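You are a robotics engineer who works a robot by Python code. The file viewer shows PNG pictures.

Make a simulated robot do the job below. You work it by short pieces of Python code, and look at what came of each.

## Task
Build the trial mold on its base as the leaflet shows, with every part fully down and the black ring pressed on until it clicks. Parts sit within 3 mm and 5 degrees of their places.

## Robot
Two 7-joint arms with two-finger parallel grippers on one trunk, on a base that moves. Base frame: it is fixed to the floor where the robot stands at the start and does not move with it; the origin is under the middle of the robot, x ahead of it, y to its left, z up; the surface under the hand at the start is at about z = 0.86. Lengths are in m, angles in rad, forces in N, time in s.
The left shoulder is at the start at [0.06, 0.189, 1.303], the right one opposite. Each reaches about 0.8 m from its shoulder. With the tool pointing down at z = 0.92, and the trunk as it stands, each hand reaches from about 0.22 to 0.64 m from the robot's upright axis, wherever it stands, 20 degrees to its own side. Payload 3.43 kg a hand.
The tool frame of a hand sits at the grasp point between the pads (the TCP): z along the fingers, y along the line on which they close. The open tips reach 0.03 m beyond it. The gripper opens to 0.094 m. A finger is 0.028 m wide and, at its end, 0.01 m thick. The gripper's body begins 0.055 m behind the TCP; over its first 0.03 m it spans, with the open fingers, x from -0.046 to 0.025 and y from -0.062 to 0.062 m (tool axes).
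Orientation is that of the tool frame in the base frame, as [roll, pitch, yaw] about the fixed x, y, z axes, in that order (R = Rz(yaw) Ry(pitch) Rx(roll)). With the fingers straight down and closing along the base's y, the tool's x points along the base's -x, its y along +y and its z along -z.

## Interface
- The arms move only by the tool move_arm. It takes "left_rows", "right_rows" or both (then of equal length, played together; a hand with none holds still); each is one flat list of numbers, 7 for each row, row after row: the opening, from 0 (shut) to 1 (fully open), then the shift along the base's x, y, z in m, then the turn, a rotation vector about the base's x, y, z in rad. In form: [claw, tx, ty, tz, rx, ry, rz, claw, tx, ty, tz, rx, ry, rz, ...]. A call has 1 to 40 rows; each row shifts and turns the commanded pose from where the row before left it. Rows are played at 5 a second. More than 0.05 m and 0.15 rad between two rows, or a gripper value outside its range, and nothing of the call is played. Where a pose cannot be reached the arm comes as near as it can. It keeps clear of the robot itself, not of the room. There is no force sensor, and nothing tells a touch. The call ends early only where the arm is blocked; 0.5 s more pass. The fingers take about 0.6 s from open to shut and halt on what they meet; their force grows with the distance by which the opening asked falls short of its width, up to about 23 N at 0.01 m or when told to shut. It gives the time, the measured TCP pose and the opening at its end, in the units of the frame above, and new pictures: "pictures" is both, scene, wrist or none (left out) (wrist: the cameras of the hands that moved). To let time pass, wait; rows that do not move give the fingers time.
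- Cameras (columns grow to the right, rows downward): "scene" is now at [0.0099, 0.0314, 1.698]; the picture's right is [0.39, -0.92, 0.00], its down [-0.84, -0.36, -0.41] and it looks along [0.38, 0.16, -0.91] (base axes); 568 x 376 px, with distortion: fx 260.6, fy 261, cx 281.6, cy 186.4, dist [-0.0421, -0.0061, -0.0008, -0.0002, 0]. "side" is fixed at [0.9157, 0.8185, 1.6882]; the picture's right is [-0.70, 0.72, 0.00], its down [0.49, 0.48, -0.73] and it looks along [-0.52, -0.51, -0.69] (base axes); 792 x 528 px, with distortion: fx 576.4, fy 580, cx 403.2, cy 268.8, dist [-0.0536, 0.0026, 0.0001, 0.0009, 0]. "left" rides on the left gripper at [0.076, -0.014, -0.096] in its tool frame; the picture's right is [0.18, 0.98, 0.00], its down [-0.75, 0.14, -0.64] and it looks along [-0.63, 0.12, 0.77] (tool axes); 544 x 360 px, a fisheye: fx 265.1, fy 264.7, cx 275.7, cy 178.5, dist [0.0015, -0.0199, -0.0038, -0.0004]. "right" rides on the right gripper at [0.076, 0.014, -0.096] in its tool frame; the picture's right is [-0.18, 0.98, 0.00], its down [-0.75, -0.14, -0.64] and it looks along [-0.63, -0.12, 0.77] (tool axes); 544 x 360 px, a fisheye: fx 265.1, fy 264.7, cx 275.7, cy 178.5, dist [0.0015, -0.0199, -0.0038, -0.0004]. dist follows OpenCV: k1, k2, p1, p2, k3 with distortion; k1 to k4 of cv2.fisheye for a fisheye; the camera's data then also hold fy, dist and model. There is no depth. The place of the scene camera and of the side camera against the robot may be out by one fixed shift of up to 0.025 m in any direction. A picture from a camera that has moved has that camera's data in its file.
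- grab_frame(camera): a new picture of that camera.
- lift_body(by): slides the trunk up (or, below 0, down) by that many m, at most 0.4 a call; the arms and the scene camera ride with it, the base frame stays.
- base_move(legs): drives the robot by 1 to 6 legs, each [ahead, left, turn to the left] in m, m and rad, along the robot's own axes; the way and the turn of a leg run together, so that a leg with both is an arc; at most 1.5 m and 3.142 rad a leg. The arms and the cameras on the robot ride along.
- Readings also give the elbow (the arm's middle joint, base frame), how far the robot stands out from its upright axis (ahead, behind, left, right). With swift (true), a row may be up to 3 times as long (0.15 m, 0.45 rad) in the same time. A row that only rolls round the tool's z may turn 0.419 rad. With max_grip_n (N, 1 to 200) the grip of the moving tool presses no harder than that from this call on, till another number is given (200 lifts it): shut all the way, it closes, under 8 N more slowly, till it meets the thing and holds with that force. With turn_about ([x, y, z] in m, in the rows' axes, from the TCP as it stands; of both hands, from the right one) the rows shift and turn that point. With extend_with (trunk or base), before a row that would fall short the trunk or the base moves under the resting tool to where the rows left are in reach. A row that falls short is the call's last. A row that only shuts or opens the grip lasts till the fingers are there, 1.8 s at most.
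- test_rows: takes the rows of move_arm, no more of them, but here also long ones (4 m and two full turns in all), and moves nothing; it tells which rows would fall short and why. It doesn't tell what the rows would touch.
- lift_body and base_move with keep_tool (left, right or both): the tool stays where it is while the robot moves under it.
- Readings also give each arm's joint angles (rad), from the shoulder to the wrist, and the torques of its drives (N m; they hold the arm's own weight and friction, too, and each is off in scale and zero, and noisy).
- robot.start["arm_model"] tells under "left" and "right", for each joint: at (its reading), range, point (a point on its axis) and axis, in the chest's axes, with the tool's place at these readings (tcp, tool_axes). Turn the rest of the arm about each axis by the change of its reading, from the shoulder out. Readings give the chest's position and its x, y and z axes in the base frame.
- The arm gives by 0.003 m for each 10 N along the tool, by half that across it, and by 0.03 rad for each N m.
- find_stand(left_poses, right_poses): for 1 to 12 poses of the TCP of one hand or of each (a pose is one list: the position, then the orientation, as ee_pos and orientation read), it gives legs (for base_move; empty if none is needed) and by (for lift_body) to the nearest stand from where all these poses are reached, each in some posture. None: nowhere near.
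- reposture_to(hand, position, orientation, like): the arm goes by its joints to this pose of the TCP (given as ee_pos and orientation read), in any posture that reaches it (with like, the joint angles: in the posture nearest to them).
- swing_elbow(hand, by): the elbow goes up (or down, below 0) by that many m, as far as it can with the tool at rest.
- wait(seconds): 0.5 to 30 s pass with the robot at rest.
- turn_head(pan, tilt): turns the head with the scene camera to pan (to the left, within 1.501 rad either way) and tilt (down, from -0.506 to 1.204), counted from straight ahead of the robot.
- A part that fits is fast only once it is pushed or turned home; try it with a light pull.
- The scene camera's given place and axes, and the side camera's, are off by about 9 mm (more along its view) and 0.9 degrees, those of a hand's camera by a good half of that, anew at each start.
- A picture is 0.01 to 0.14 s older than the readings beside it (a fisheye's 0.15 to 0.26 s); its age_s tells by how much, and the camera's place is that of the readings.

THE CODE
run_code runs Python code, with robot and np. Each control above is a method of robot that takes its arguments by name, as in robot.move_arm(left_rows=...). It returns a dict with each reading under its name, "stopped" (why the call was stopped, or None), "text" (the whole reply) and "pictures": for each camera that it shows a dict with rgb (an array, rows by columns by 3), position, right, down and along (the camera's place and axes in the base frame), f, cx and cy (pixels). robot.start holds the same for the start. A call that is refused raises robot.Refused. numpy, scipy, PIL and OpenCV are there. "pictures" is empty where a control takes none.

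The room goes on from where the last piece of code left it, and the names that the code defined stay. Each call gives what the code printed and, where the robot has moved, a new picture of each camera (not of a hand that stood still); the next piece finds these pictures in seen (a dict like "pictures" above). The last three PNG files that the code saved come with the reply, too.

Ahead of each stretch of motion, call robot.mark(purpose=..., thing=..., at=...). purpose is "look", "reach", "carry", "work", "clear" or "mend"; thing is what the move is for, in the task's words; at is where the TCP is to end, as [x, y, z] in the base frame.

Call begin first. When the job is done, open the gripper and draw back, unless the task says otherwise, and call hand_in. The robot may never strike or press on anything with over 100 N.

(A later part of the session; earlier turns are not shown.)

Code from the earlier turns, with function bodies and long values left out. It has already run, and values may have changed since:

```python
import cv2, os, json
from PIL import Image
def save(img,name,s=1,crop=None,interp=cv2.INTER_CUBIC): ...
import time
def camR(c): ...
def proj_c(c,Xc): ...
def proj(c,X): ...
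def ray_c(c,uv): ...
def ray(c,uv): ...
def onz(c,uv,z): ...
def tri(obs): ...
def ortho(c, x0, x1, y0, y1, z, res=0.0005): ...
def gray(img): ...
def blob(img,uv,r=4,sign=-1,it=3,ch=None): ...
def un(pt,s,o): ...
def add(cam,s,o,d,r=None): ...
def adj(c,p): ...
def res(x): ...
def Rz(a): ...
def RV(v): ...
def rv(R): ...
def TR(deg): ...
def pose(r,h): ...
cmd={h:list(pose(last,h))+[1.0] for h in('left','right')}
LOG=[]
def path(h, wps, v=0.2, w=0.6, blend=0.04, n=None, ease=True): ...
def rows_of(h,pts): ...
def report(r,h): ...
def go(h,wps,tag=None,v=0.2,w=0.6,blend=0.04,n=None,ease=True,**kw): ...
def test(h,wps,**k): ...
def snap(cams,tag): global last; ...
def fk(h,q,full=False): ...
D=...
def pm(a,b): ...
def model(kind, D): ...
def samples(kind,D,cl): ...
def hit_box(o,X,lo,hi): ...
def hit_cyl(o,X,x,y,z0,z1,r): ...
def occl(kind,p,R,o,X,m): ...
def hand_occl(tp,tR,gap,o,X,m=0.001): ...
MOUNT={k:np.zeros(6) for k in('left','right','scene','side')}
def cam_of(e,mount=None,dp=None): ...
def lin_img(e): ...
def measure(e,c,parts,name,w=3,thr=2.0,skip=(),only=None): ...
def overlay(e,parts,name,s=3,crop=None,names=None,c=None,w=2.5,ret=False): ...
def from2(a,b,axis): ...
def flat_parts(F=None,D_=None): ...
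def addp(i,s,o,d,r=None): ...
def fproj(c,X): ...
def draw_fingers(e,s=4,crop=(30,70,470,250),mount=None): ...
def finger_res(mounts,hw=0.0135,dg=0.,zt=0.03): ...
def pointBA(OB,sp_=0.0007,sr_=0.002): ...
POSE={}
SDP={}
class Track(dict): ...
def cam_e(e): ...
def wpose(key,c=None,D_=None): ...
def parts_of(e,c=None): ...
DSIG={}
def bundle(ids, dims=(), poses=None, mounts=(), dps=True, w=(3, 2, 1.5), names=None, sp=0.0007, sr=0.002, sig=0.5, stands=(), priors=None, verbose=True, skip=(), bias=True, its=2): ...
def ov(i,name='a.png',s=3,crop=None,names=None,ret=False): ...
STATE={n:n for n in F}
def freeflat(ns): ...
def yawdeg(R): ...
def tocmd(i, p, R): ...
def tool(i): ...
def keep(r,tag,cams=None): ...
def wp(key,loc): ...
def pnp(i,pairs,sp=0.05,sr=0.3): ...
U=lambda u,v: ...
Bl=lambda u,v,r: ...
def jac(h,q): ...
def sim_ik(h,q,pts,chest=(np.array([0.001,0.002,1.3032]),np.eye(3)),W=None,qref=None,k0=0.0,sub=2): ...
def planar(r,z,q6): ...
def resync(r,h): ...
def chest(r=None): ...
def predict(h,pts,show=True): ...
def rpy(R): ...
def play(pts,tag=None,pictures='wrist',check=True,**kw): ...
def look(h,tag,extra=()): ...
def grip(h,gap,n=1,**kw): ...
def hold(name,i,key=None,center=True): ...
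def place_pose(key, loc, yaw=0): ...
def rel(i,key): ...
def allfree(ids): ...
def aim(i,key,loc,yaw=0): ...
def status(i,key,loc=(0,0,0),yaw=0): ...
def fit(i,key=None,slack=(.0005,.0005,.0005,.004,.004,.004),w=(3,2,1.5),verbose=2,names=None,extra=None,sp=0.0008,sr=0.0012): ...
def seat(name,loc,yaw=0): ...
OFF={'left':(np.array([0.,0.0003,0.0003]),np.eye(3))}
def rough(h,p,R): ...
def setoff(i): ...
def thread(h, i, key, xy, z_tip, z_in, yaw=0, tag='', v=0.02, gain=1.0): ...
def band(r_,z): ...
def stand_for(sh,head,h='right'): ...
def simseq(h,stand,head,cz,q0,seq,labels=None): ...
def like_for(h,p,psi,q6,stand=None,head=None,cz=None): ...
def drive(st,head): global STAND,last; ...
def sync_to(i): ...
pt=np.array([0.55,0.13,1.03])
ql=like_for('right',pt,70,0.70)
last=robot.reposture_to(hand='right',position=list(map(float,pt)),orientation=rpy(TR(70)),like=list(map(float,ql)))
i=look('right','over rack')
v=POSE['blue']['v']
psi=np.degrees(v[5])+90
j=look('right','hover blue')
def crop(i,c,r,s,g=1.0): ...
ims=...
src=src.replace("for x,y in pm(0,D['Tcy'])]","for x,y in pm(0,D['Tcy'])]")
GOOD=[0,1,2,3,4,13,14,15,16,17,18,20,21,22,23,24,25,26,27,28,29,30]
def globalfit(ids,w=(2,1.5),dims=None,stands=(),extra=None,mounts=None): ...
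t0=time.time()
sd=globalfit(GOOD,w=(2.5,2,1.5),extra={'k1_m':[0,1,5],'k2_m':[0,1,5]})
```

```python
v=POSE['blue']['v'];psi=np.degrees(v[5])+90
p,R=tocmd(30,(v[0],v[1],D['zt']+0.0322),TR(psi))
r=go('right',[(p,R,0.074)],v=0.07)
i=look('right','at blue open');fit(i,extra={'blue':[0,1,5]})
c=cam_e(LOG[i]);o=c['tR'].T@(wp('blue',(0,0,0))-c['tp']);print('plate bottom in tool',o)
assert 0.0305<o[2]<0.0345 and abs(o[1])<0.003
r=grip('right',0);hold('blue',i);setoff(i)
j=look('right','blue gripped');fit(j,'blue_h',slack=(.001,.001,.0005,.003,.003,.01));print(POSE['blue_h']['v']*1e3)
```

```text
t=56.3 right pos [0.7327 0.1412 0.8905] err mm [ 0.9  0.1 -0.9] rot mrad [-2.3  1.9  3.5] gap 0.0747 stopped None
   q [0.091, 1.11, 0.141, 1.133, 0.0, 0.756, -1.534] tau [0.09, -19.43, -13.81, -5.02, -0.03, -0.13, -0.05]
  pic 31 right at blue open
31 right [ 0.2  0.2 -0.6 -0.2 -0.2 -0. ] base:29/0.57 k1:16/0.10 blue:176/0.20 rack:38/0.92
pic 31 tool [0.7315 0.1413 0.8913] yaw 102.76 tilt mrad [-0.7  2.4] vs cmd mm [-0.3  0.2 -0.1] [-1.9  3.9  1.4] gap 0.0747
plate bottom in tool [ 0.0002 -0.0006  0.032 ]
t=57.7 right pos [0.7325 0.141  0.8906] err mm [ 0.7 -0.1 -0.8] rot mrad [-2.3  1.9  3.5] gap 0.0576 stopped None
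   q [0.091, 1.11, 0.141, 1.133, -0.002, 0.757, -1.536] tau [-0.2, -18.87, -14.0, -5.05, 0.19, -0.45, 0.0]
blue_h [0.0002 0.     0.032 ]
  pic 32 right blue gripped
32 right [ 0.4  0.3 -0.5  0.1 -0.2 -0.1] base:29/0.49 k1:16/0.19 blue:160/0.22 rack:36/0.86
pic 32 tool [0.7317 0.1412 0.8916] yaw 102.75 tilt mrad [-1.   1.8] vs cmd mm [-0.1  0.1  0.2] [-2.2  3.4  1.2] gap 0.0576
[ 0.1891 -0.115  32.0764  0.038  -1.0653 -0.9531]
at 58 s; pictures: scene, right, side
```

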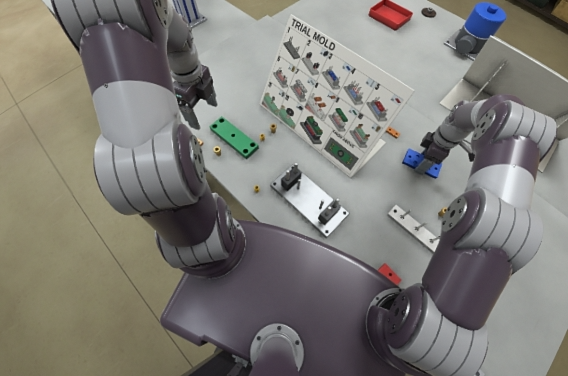

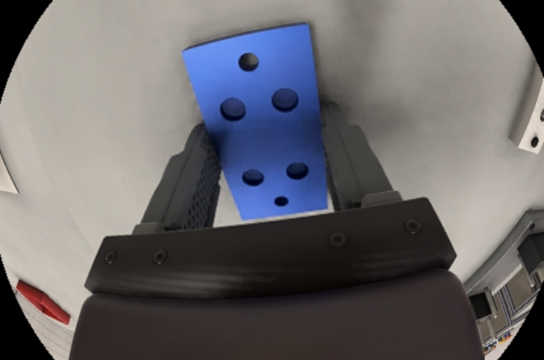

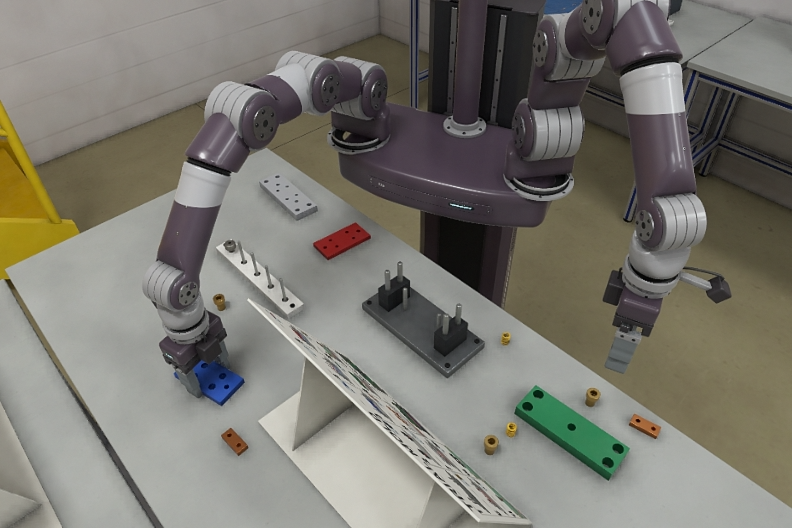

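```python
loc=(0,0,0.115)
p,R=place_pose('blue_h',loc);p,R=rough('right',p,R)
robot.mark(purpose='carry',thing='blue plate',at=[float(p[0]),float(p[1]),0.91])
p0=cmd['right'][0]
r=go('right',[(p0+[-0.005,0,0.06],None,None),(np.array([0.54,0.16,1.035]),TR(95),None),(p+[0,0,0.008],R,None),(p,R,None)],v=0.18,blend=0.06)
print(last['right_elbow'],last['chest position'])
last=robot.swing_elbow(hand='right',by=-0.028);print(last['right_joint angles'],last['right_elbow'],last['stopped']);report(last,'right')
i=look('right','blue over mold');fit(i,'blue_h');status(i,'blue_h',loc)
ov(i,'a.png',4,(130,0,410,240))
```

```text
t=61.9 right pos [0.384  0.3284 1.0251] err mm [-0.3 -0.5  0.1] rot mrad [-2.6  5.1 -1.7] gap 0.0576 stopped None
   q [-0.78, 0.325, 0.333, 1.902, 0.003, 0.581, -0.403] tau [-0.16, -12.76, -12.18, -4.64, 0.03, -0.13, -0.03]
[0.306, 0.1673, 1.4358] [0.1115, 0.1667, 1.183]
[-0.78, 0.325, 0.333, 1.902, 0.003, 0.581, -0.403] [0.306, 0.1673, 1.4358] None
t=62.8 right pos [0.3841 0.3285 1.0251] err mm [-0.2 -0.4  0.1] rot mrad [-2.6  5.1 -1.7] gap 0.0576 stopped None
  pic 33 right blue over mold
33 right [-0.9 -1.  -0.2  0.1  0.2  0.4] base:43/0.46 k1:20/0.11 blue:159/0.20 o1:55/0.14
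pic 33 tool [0.3827 0.3288 1.0251] yaw 87.70 tilt mrad [-1.2  2.9] vs cmd mm [-1.7 -0.2  0. ] [-2.   4.3 -0.6] gap 0.0576
pic 33 blue_h: off mm [-1.32 -0.32  0.02] rot mrad [ 1.1  0.5 -1.5] in hand [ 0.1 -0.1 32.2 -0.1 -2.2 -1.5]
at 63 s; pictures: scene, right, side, a.png
```

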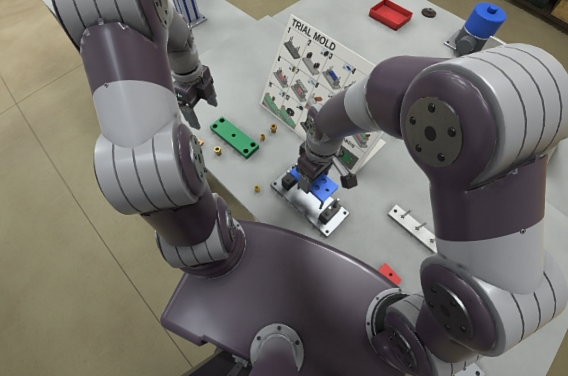

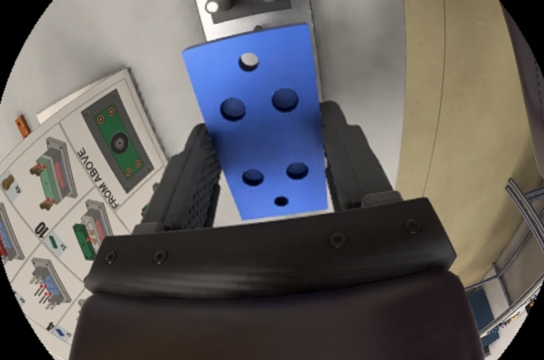

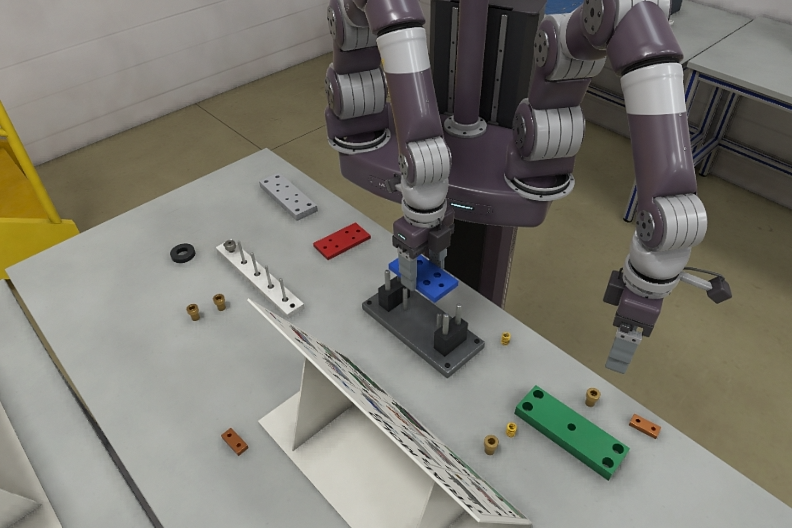

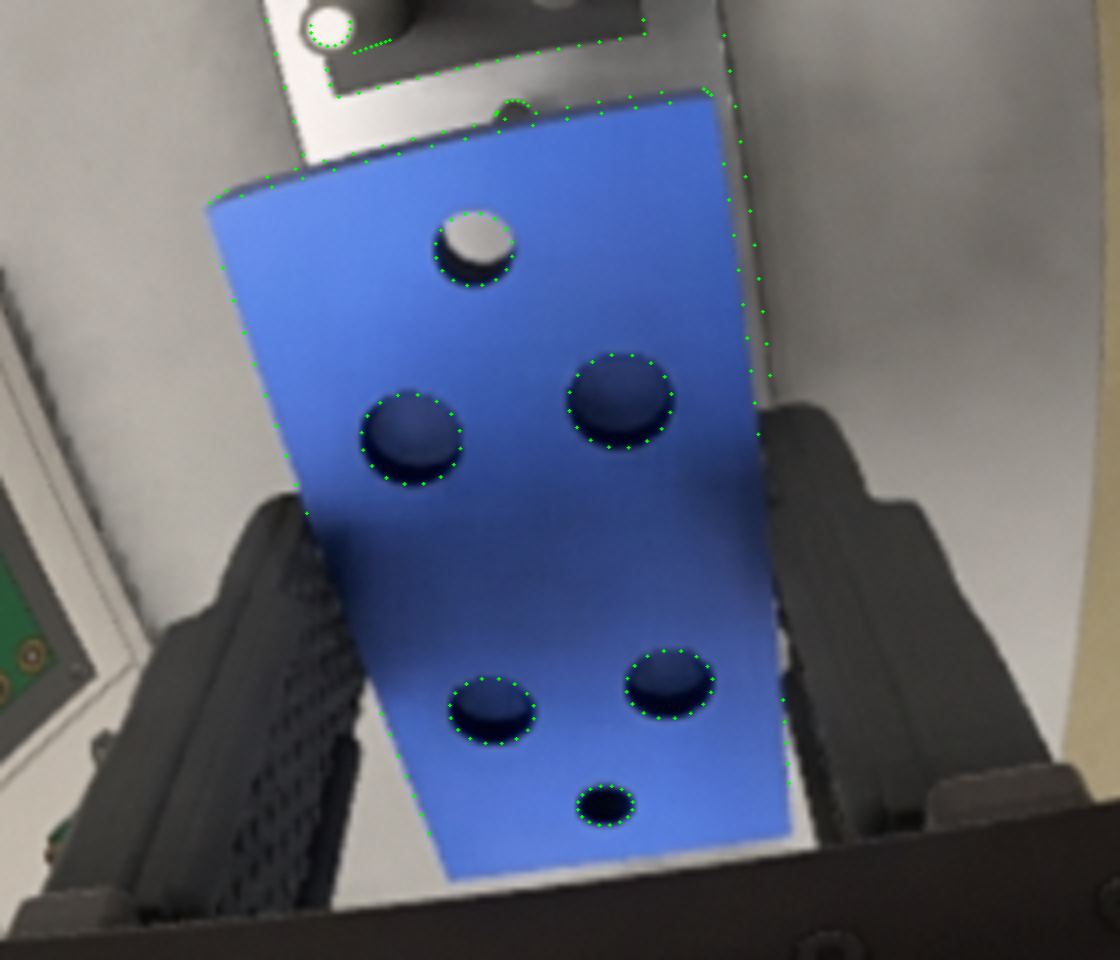

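```python
cp,cR=chest();hd=np.degrees(np.arctan2(cR[1,0],cR[0,0]))
seq2=[('mold',(0.384,0.329,1.025),87.7),('down',(0.384,0.329,0.91),87.7),('up',(0.384,0.329,1.02),87.7),('e4',(0.524,0.092,1.0),87.7),('e4',(0.524,0.092,0.94),87.7),('e1',(0.517,-0.059,0.94),87.7),('e1up',(0.517,-0.059,1.06),87.7),('mold',(0.384,0.329,1.06),87.7)]
for dz in(0,-0.05,-0.07):
    print(dz);simseq('right',cp[:2],hd,cp[2]+dz,last['right_joint angles'],seq2)
for q6 in(0.5,0.58,0.65,0.7,0.75,0.8): print(q6,planar(0.35,-0.158,q6))
```

```text
0
mold       [-0.78  0.33  0.33  1.89 -0.    0.58 -0.4 ] J6 0.58..0.58 margin 0.38 err 0.0000
down       [-0.78  0.59  0.46  1.8  -0.    0.29 -0.4 ] J6 0.29..0.56 margin 0.40 err 0.0000
up         [-0.78  0.34  0.34  1.89 -0.    0.57 -0.4 ] J6 0.31..0.57 margin 0.39 err 0.0000
e4         [ 0.07  0.25  0.42  2.06 -0.    0.41 -1.25] J6 0.40..0.56 margin 0.40 err 0.0000
e4         [ 0.07  0.4   0.51  2.   -0.01  0.23 -1.25] J6 0.23..0.38 margin 0.51 err 0.0000
e1         [ 0.58  0.37  0.52  2.04 -0.01  0.2  -1.76] J6 0.19..0.23 margin 0.51 err 0.0000
e1up       [ 0.58  0.1   0.33  2.12 -0.    0.59 -1.76] J6 0.22..0.59 margin 0.37 err 0.0000
mold       [-0.78  0.28  0.28  1.9  -0.    0.69 -0.4 ] J6 0.53..0.69 margin 0.27 err 0.0000
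-0.05
mold       [-0.78  0.25  0.26  1.89 -0.    0.73 -0.4 ] J6 0.60..0.73 margin 0.23 err 0.0000
down       [-0.78  0.47  0.41  1.86 -0.    0.41 -0.4 ] J6 0.41..0.71 margin 0.25 err 0.0000
up         [-0.78  0.26  0.27  1.89 -0.    0.72 -0.4 ] J6 0.42..0.72 margin 0.24 err 0.0000
e4         [ 0.07  0.15  0.34  2.08 -0.    0.57 -1.25] J6 0.57..0.71 margin 0.25 err 0.0000
e4         [ 0.07  0.27  0.44  2.06 -0.    0.38 -1.25] J6 0.38..0.55 margin 0.41 err 0.0000
e1         [ 0.58  0.24  0.45  2.09 -0.    0.35 -1.76] J6 0.34..0.37 margin 0.45 err 0.0000
e1up       [ 0.58  0.02  0.25  2.1  -0.    0.77 -1.76] J6 0.37..0.77 margin 0.19 err 0.0000
mold       [-0.78  0.21  0.21  1.88 -0.    0.84 -0.4 ] J6 0.73..0.84 margin 0.12 err 0.0000
-0.07
mold       [-0.78  0.23  0.24  1.88 -0.    0.8  -0.4 ] J6 0.60..0.80 margin 0.16 err 0.0000
down       [-0.78  0.42  0.39  1.87 -0.    0.46 -0.4 ] J6 0.46..0.78 margin 0.18 err 0.0000
up         [-0.78  0.23  0.24  1.89 -0.    0.78 -0.4 ] J6 0.47..0.78 margin 0.18 err 0.0000
e4         [ 0.07  0.11  0.31  2.08 -0.    0.64 -1.25] J6 0.64..0.77 margin 0.19 err 0.0000
e4         [ 0.07  0.23  0.41  2.07 -0.    0.44 -1.25] J6 0.44..0.62 margin 0.34 err 0.0000
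e1         [ 0.58  0.2   0.42  2.11 -0.    0.42 -1.76] J6 0.41..0.43 margin 0.44 err 0.0000
e1up       [ 0.58  0.    0.22  2.08 -0.    0.84 -1.76] J6 0.44..0.84 margin 0.12 err 0.0000
mold       [-0.78  0.19  0.18  1.86 -0.    0.91 -0.4 ] J6 0.81..0.91 margin 0.05 err 0.0000
0.5 (array([ 0.62, -0.21,  2.24]), np.float64(0.263), np.float64(2e-05))
0.58 (array([0.29, 0.39, 1.88]), np.float64(0.254), np.float64(0.0))
0.65 (array([0.12, 0.7 , 1.67]), np.float64(0.241), np.float64(0.0))
0.7 (array([0.02, 0.87, 1.54]), np.float64(0.231), np.float64(0.0))
0.75 (array([-0.06,  1.03,  1.43]), np.float64(0.221), np.float64(0.0))
0.8 (array([-0.14,  1.17,  1.31]), np.float64(0.21), np.float64(0.0))
at 63 s; pictures: none, as the robot has not moved
```

```python
def lift(by):
    global last
    last=robot.lift_body(by=by);print(last['stopped'],last['chest position'])
    for h in cmd: cmd[h][0]=cmd[h][0]+[0,0,by];report(last,h)
lift(-0.05)
loc=(0,0,0.065)
i,j=look('right','blue above guides',['side']);fit(i,'blue_h');status(i,'blue_h',loc)
ov(i,'a.png',4,(130,0,410,240))
```

```text
None [0.1121, 0.1669, 1.1331]
t=64.5 left pos [0.3169 0.6646 1.0111] err mm [ 1.  -0.5  0.6] rot mrad [ 2.8 -0.5  1.1] gap 0.0758 stopped None
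t=64.5 right pos [0.3832 0.3286 0.9768] err mm [-1.1 -0.3  1.8] rot mrad [-2.7  3.1 -1.7] gap 0.0576 stopped None
  pic 34 right blue above guides
  pic 35 side blue above guides
34 right [-0.4 -0.9 -0.3 -0.   0.   0. ] base:36/0.61 k1:20/0.17 blue:160/0.17
pic 34 tool [0.3828 0.3293 0.9762] yaw 87.67 tilt mrad [-2.1  3.8] vs cmd mm [-1.5  0.3  1.2] [-2.9  5.2 -1.2] gap 0.0576
pic 34 blue_h: off mm [-1.25  0.15  1.16] rot mrad [ 0.8  1.4 -2.2] in hand [ 0.1 -0.1 32.2 -0.1 -2.8 -1.3]
at 65 s; pictures: scene, right, left, side, a.png
```

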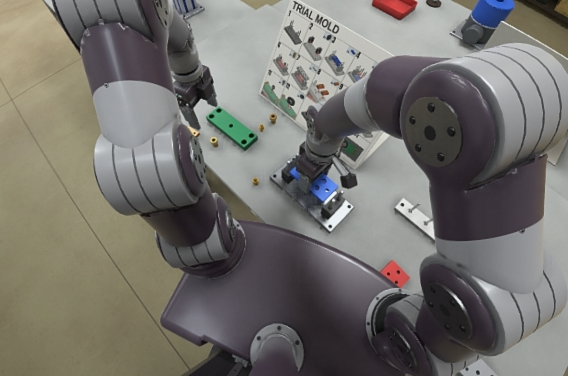

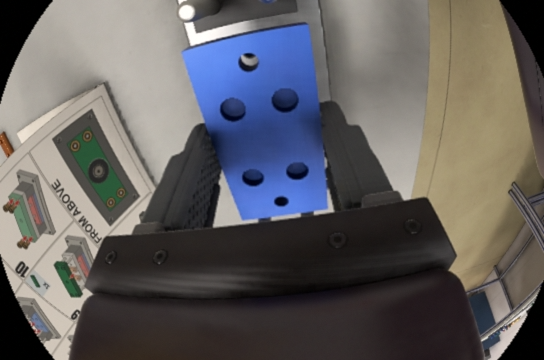

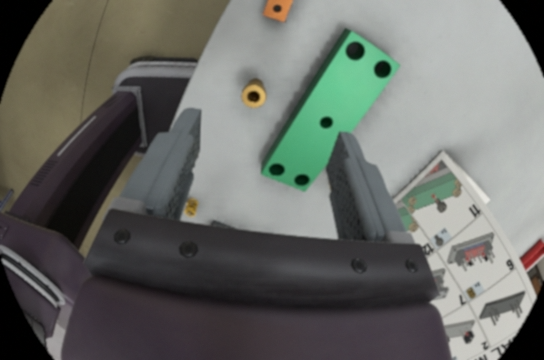

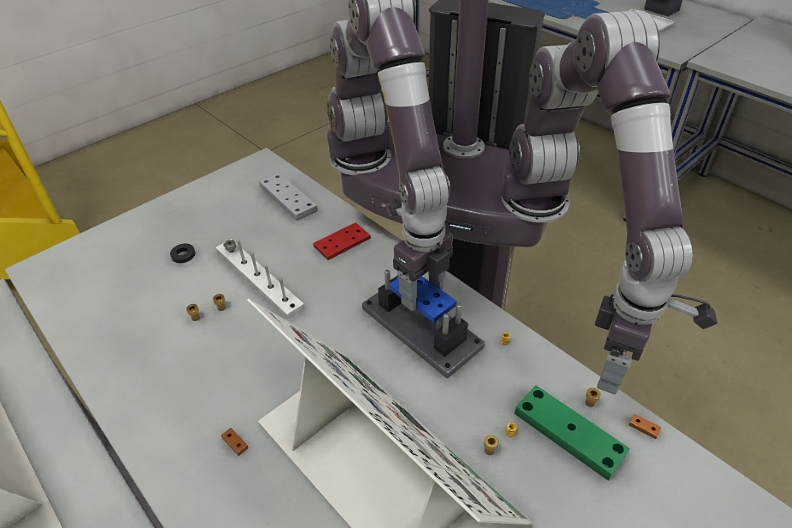

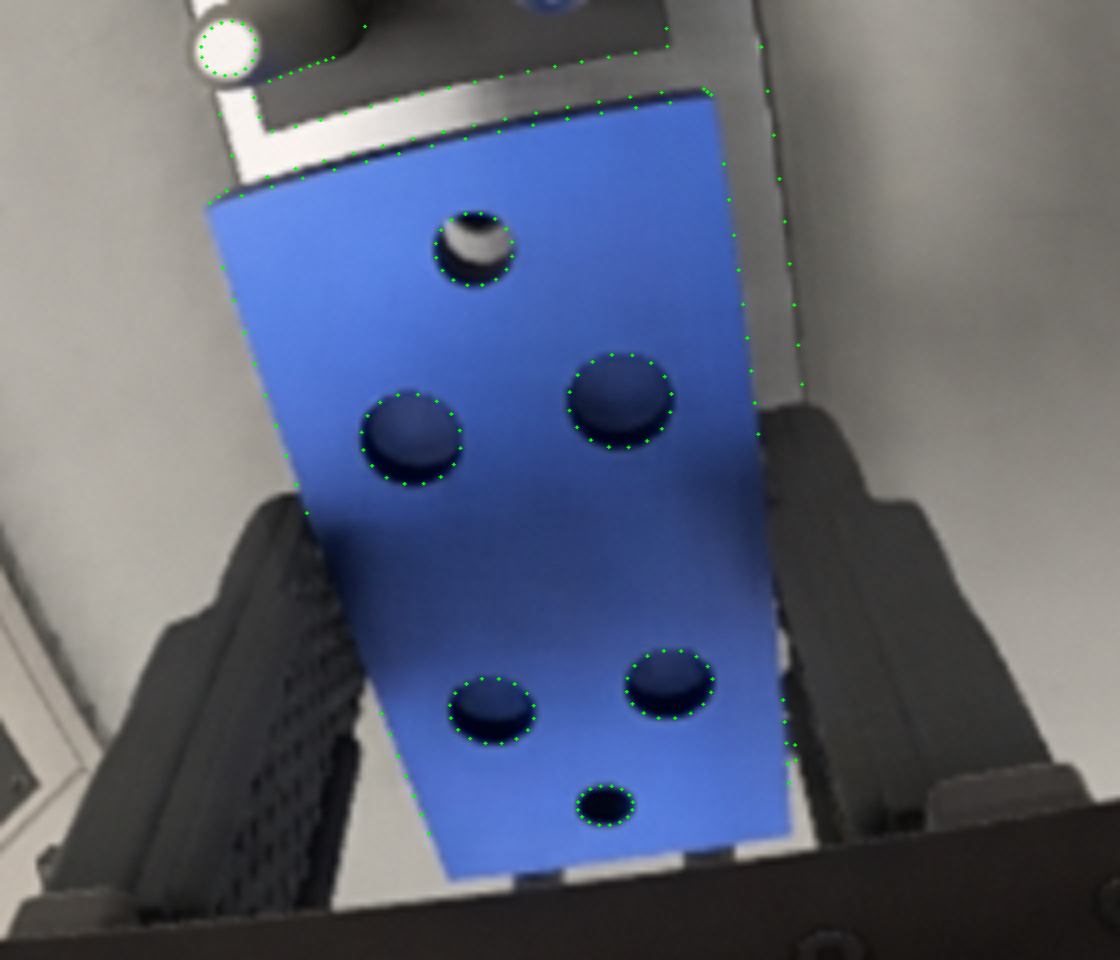

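```python
robot.mark(purpose='work',thing='blue plate onto the guide pins',at=[0.384,0.329,0.91])
i,ok=thread('right',34,'blue_h',(0,0),0.058,0.046,tag='blue threaded')
if ok:
    p,R=aim(i,'blue_h',(0,0,0.0003))
    r=go('right',[(p,R,None)],v=0.04)
    i=look('right','blue down');fit(i,'blue_h');status(i,'blue_h',(0,0,0.0))
ov(i,'a.png',4,(130,0,410,240))
```

```text
t=66.9 right pos [0.3855 0.3288 0.954 ] err mm [-0.   0.  -0.9] rot mrad [-1.8  6.4 -3.9] gap 0.0576 stopped None
   q [-0.777, 0.368, 0.356, 1.894, 0.005, 0.524, -0.408] tau [-0.16, -12.8, -12.09, -4.65, -0.02, -0.12, 0.01]
  pic 36 right blue threaded
36 right [ 0.   0.4 -0.   0.3 -0.   0.1] base:36/0.82 k1:18/0.20 blue:160/0.22
pic 36 tool [0.3843 0.329  0.9549] yaw 87.68 tilt mrad [-1.9  2.5] vs cmd mm [-1.2  0.2  0. ] [-1.8  5.2 -3.2] gap 0.0576
pic 36 blue_h: off mm [ 0.29 -0.06 -1.17] rot mrad [ 1.4 -0.2 -1.4] in hand [ 0.1 -0.1 32.2  0.1 -3.2 -1.9]
slip [ 0.   0.   0.   0.2 -0.4 -0.6]
t=69.5 right pos [0.3846 0.3295 0.9116] err mm [-0.6  0.6  1.3] rot mrad [ 1.5  4.1 -5.3] gap 0.0576 stopped None
   q [-0.777, 0.459, 0.414, 1.862, 0.005, 0.405, -0.408] tau [0.09, -13.74, -11.71, -3.47, 0.02, -0.04, -0.05]
  pic 37 right blue down
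37 right [-0.2  0.2  0.1 -0.4  0.1  0.3] base:88/0.17 k1:18/0.16 blue:101/0.26
pic 37 tool [0.3838 0.3285 0.9094] yaw 87.72 tilt mrad [-1.1  3.6] vs cmd mm [-1.4 -0.4 -0.9] [ 0.3  6.1 -3.9] gap 0.0576
pic 37 blue_h: off mm [-0.17 -0.68 -0.57] rot mrad [ 2.9  1.1 -0.6] in hand [ 0.2 -0.1 32.1  0.1 -4.  -2. ]
at 70 s; pictures: scene, right, side, a.png
```

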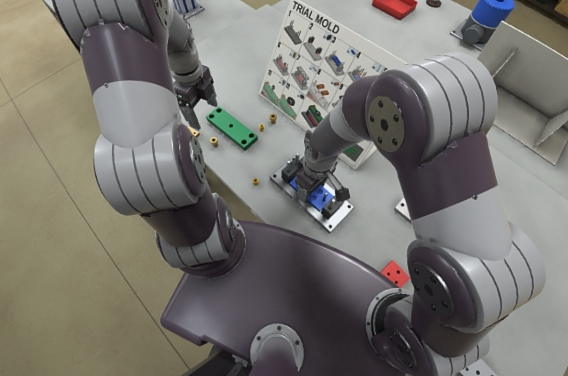

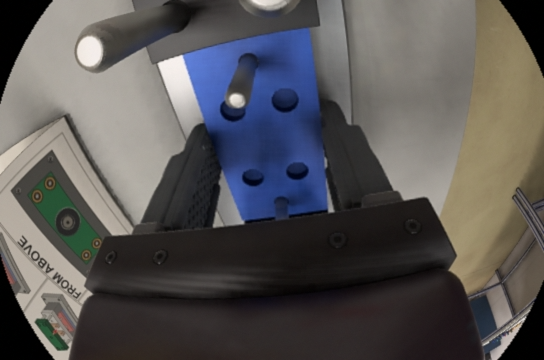

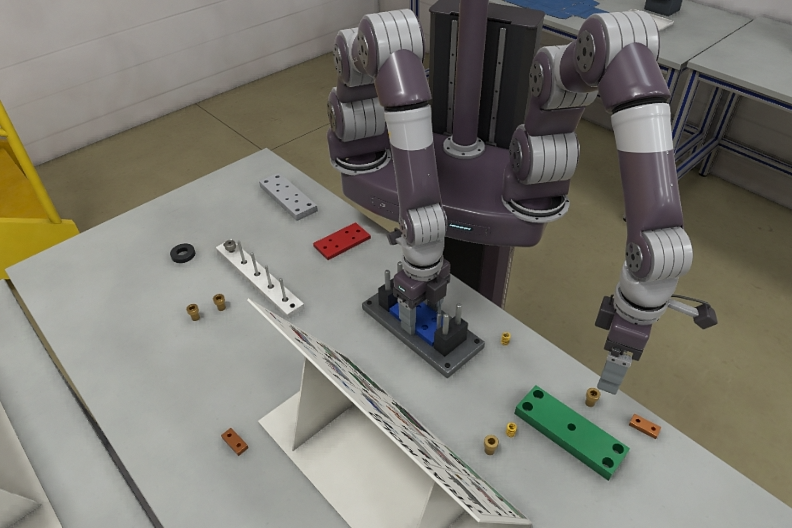

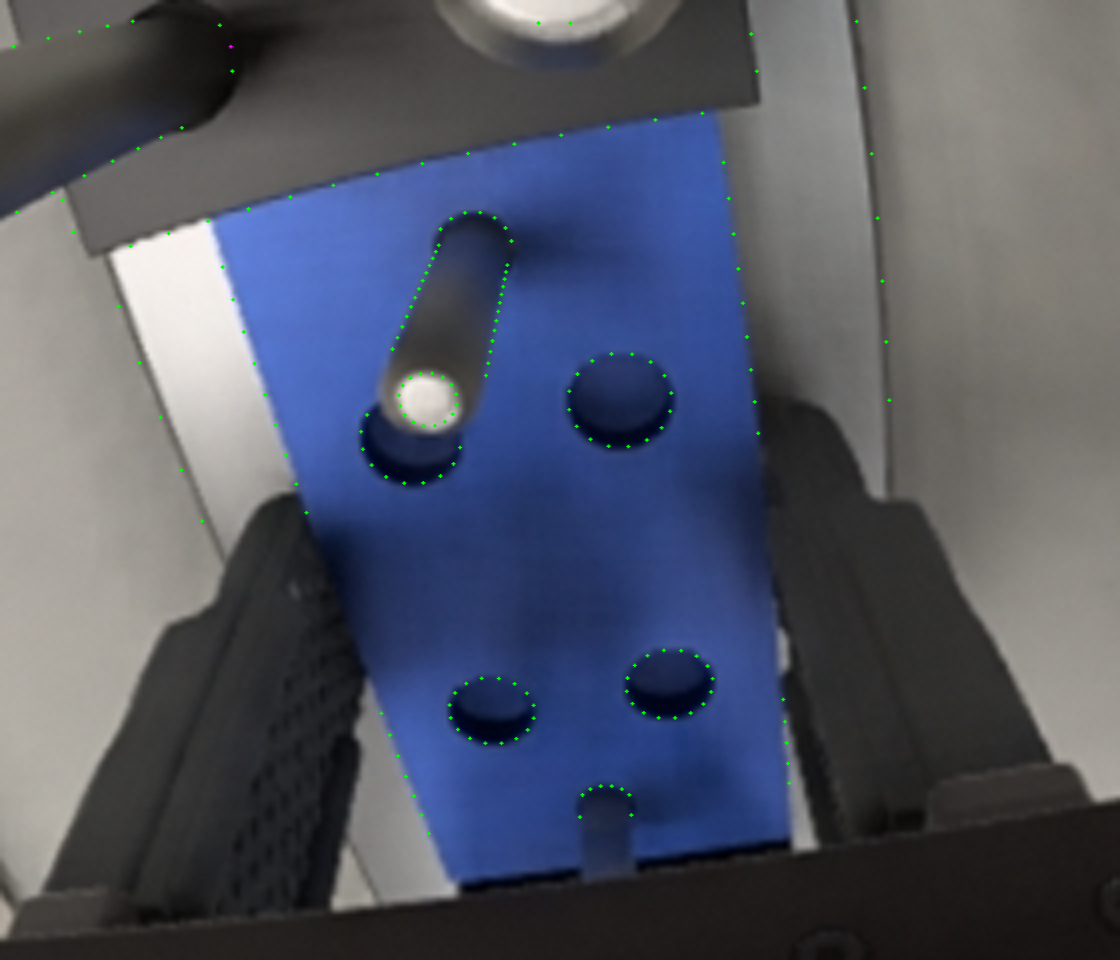

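```python
robot.mark(purpose='clear',thing='blue plate',at=[0.384,0.329,1.01])
setoff(36)
r=grip('right',0.072);seat('blue',(-0.0002,-0.0005,0))
p0=cmd['right'][0];PSI=np.degrees(POSE['base']['v'][5])+90
r=go('right',[(p0+[0,0,0.09],None,None),(p0+[0.012,-0.035,0.115],None,None)],v=0.16,blend=0.02)
i=look('right','blue seated');fit(i,extra={'blue_m':[0,1,5]});print(POSE['blue_m']['v']*1e3)
v=POSE['e4']['v'];ztop=D['zt']+D['pz']+D['eh']
p,R=rough('right',(v[0],v[1],ztop+0.03+0.012),TR(PSI))
robot.mark(purpose='reach',thing='first ejector pin',at=[float(p[0]),float(p[1]),0.945])
r=go('right',[(np.r_[p[:2]+[-0.02,0.04],1.015],R,0.026),(p,R,None)],v=0.18,blend=0.05)
j=look('right','above e4');fit(j,extra={n:[0,1] for n in('e4','e3')})
c=cam_e(LOG[j]);print('pin top in tool',c['tR'].T@(wp('e4',(0,0,D['eh']))-c['tp']))
ov(i,'a.png',4,(130,0,410,240));ov(j,'b.png',6,(190,0,350,160))
```

```text
t=70.5 right pos [0.3842 0.3282 0.912 ] err mm [-1.  -0.7  1.7] rot mrad [-0.4  6.2 -5.3] gap 0.0717 stopped None
   q [-0.775, 0.459, 0.414, 1.864, 0.005, 0.407, -0.412] tau [-0.34, -12.11, -11.5, -3.68, -0.06, 0.03, 0.03]
t=72.3 right pos [0.3965 0.2932 1.0256] err mm [-0.7 -0.7  0.3] rot mrad [ 1.6  6.1 -5.3] gap 0.0717 stopped None
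   q [-0.696, 0.166, 0.293, 1.988, 0.005, 0.695, -0.489] tau [-0.78, -9.2, -11.08, -5.41, -0.09, 0.05, 0.02]
  pic 38 right blue seated
38 right [-0.1 -0.1  1.1 -0.2 -1.5 -0.1] base:240/0.33 k1:82/0.22 k2:69/0.25 blue:140/0.18 o1:95/0.22
pic 38 tool [0.3956 0.2937 1.0253] yaw 87.75 tilt mrad [-3.   4.2] vs cmd mm [-1.6 -0.2 -0.1] [-1.5  6.7 -3.3] gap 0.0717
[-0.1986 -0.9026  0.      0.      0.     -1.5907]
t=75.4 right pos [0.5259 0.0919 0.973 ] err mm [-0.3 -1.3  2.3] rot mrad [-3.9  2.7  1.1] gap 0.0257 stopped None
   q [0.072, 0.187, 0.408, 2.061, -0.002, 0.482, -1.255] tau [-0.77, -9.12, -10.72, -4.16, -0.1, 0.02, 0.01]
  pic 39 right above e4
39 right [ 0.1  0.7 -0.6  0.4 -0.2 -0.1] base:42/0.62 red:67/0.14 rack:34/0.95 u1:74/0.38 u2:77/0.27 e3:72/0.38 e4:70/0.29
pic 39 tool [0.5262 0.0933 0.9726] yaw 88.03 tilt mrad [-2.9 -2.3] vs cmd mm [0.  0.1 1.8] [-4.7  2.9  0.9] gap 0.0257
pin top in tool [-0.0014  0.001   0.0438]
at 76 s; pictures: scene, right, side, a.png, b.png
```

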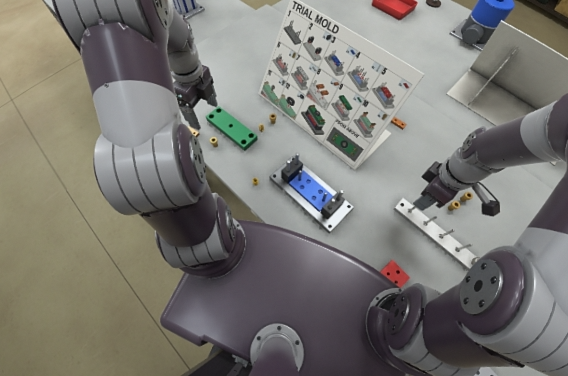

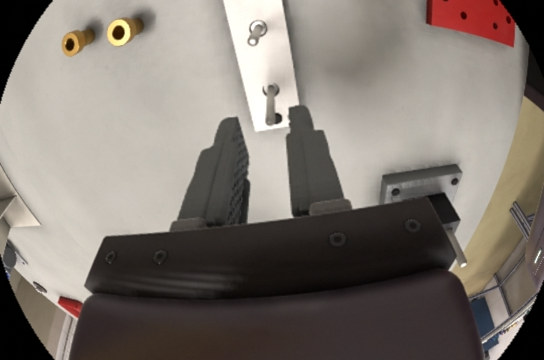

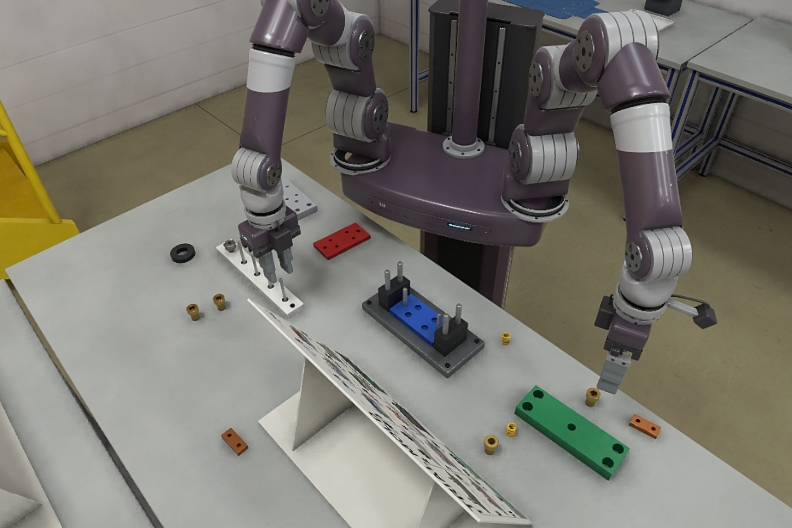

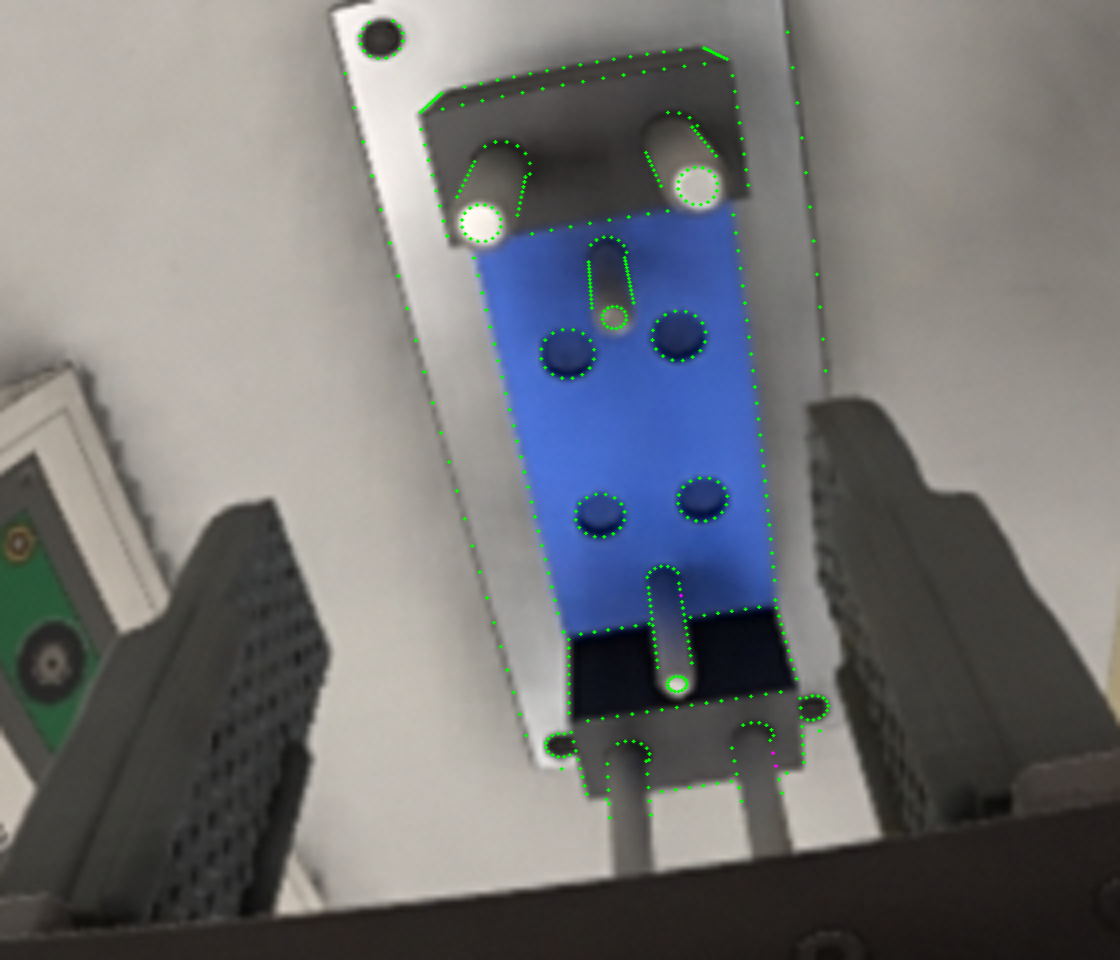

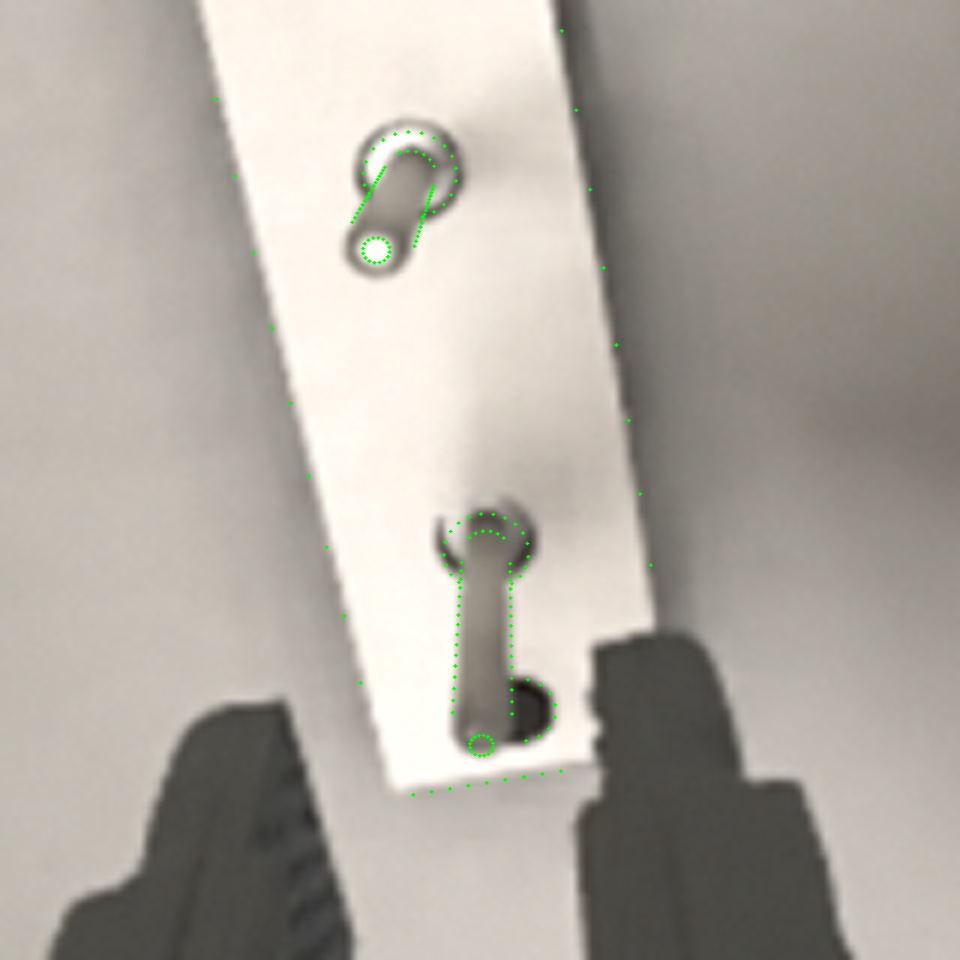

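```python
def pick_pin(name,j,depth=0.014):
    v=POSE[STATE[name]]['v'];ztop=D['zt']+D['pz']+D['eh']
    p,R=tocmd(j,(v[0],v[1],ztop+0.03-depth),TR(PSI))
    go('right',[(p,R,0.02)],v=0.06)
    i=look('right','at '+name);fit(i,extra={name:[0,1]})
    c=cam_e(LOG[i]);o=c['tR'].T@(wp(name,(0,0,D['eh']))-c['tp']);print('pin top in tool',o)
    assert abs(o[0])<0.004 and abs(o[1])<0.002
    grip('right',0);key=hold(name,i);setoff(i)
    q=POSE[key];z=q['Q'][:,2].copy();z2=np.array([z[0],0,z[2]]);z2/=np.linalg.norm(z2);q['Q']=RV(np.cross(z,z2))@q['Q']
    return i
i=pick_pin('e4',39)
def place_round(key,loc,psi=None):
    # tool pose that stands the held round part upright at loc, at the given tool yaw
    _,pb,Rb=wpose('base');q=POSE[key];tR=TR(PSI if psi is None else psi);z=tR@(RV(q['v'][3:])@q['Q'])[:,2]
    tR=RV(np.cross(z,[0,0,1]))@tR
    return pb+Rb@np.array(loc,float)-tR@q['v'][:3],tR
loc=(D['ex'],D['ey'],0.035)
p,R=place_round('e4_h',loc);p,R=rough('right',p,R);print(p)
robot.mark(purpose='carry',thing='first ejector pin',at=[float(p[0]),float(p[1]),0.962])
p0=cmd['right'][0]
r=go('right',[(p0+[0,0,0.045],None,None),(np.array([0.50,0.17,1.035]),R,None),(np.r_[p[:2]+[0.06,-0.02],1.045],R,None),(np.r_[p[:2],1.04],R,None),(p,R,None)],v=0.18,blend=0.025)
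i=look('right','e4 over pocket',['side'])
ov(i[0],'a.png',7,(200,20,340,150));save(LOG[i[1]]['rgb'],'b.png',10,(375,255,470,345));save(LOG[i[0]]['rgb'],'c.png',10,(230,50,320,140))
```

```text
t=77.4 right pos [0.5245 0.0942 0.9441] err mm [-0.9 -0.2  1.1] rot mrad [ 0.4  6.3 -3.7] gap 0.0199 stopped None
   q [0.072, 0.248, 0.456, 2.046, 0.016, 0.393, -1.265] tau [-0.32, -10.38, -10.55, -3.46, -0.03, -0.07, 0.01]
  pic 40 right at e4
40 right [-0.8 -0.9 -0.9  0.   0.6 -0.9] base:11/0.32 red:45/0.13 rack:23/1.14 u1:76/0.27 u2:78/0.19 e3:72/0.45 e4:70/0.38
pic 40 tool [0.5248 0.094  0.9441] yaw 87.53 tilt mrad [4.1 2.6] vs cmd mm [-0.6 -0.5  1.1] [-0.6  5.5 -3.6] gap 0.0199
pin top in tool [ 0.0004 -0.0004  0.0153]
t=78.5 right pos [0.5242 0.094  0.9445] err mm [-1.2 -0.4  1.5] rot mrad [ 4.1 -2.1 -2.8] gap 0.0046 stopped None
   q [0.075, 0.241, 0.457, 2.051, 0.024, 0.384, -1.276] tau [-0.29, -9.71, -10.63, -3.69, -0.01, -0.01, 0.0]
e4_h [0.0006 0.     0.0737]
[0.3985 0.3512 0.9855]
t=81.8 right pos [0.3968 0.3493 0.9867] err mm [-1.7 -1.9  1.2] rot mrad [ 3.2 -0.3 -0.3] gap 0.0046 stopped None
   q [-0.773, 0.349, 0.33, 1.799, -0.002, 0.653, -0.412] tau [0.12, -12.73, -11.85, -4.81, 0.06, -0.14, -0.05]
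  pic 41 right e4 over pocket
  pic 42 side e4 over pocket
at 82 s; pictures: scene, right, side, a.png, b.png, c.png
```

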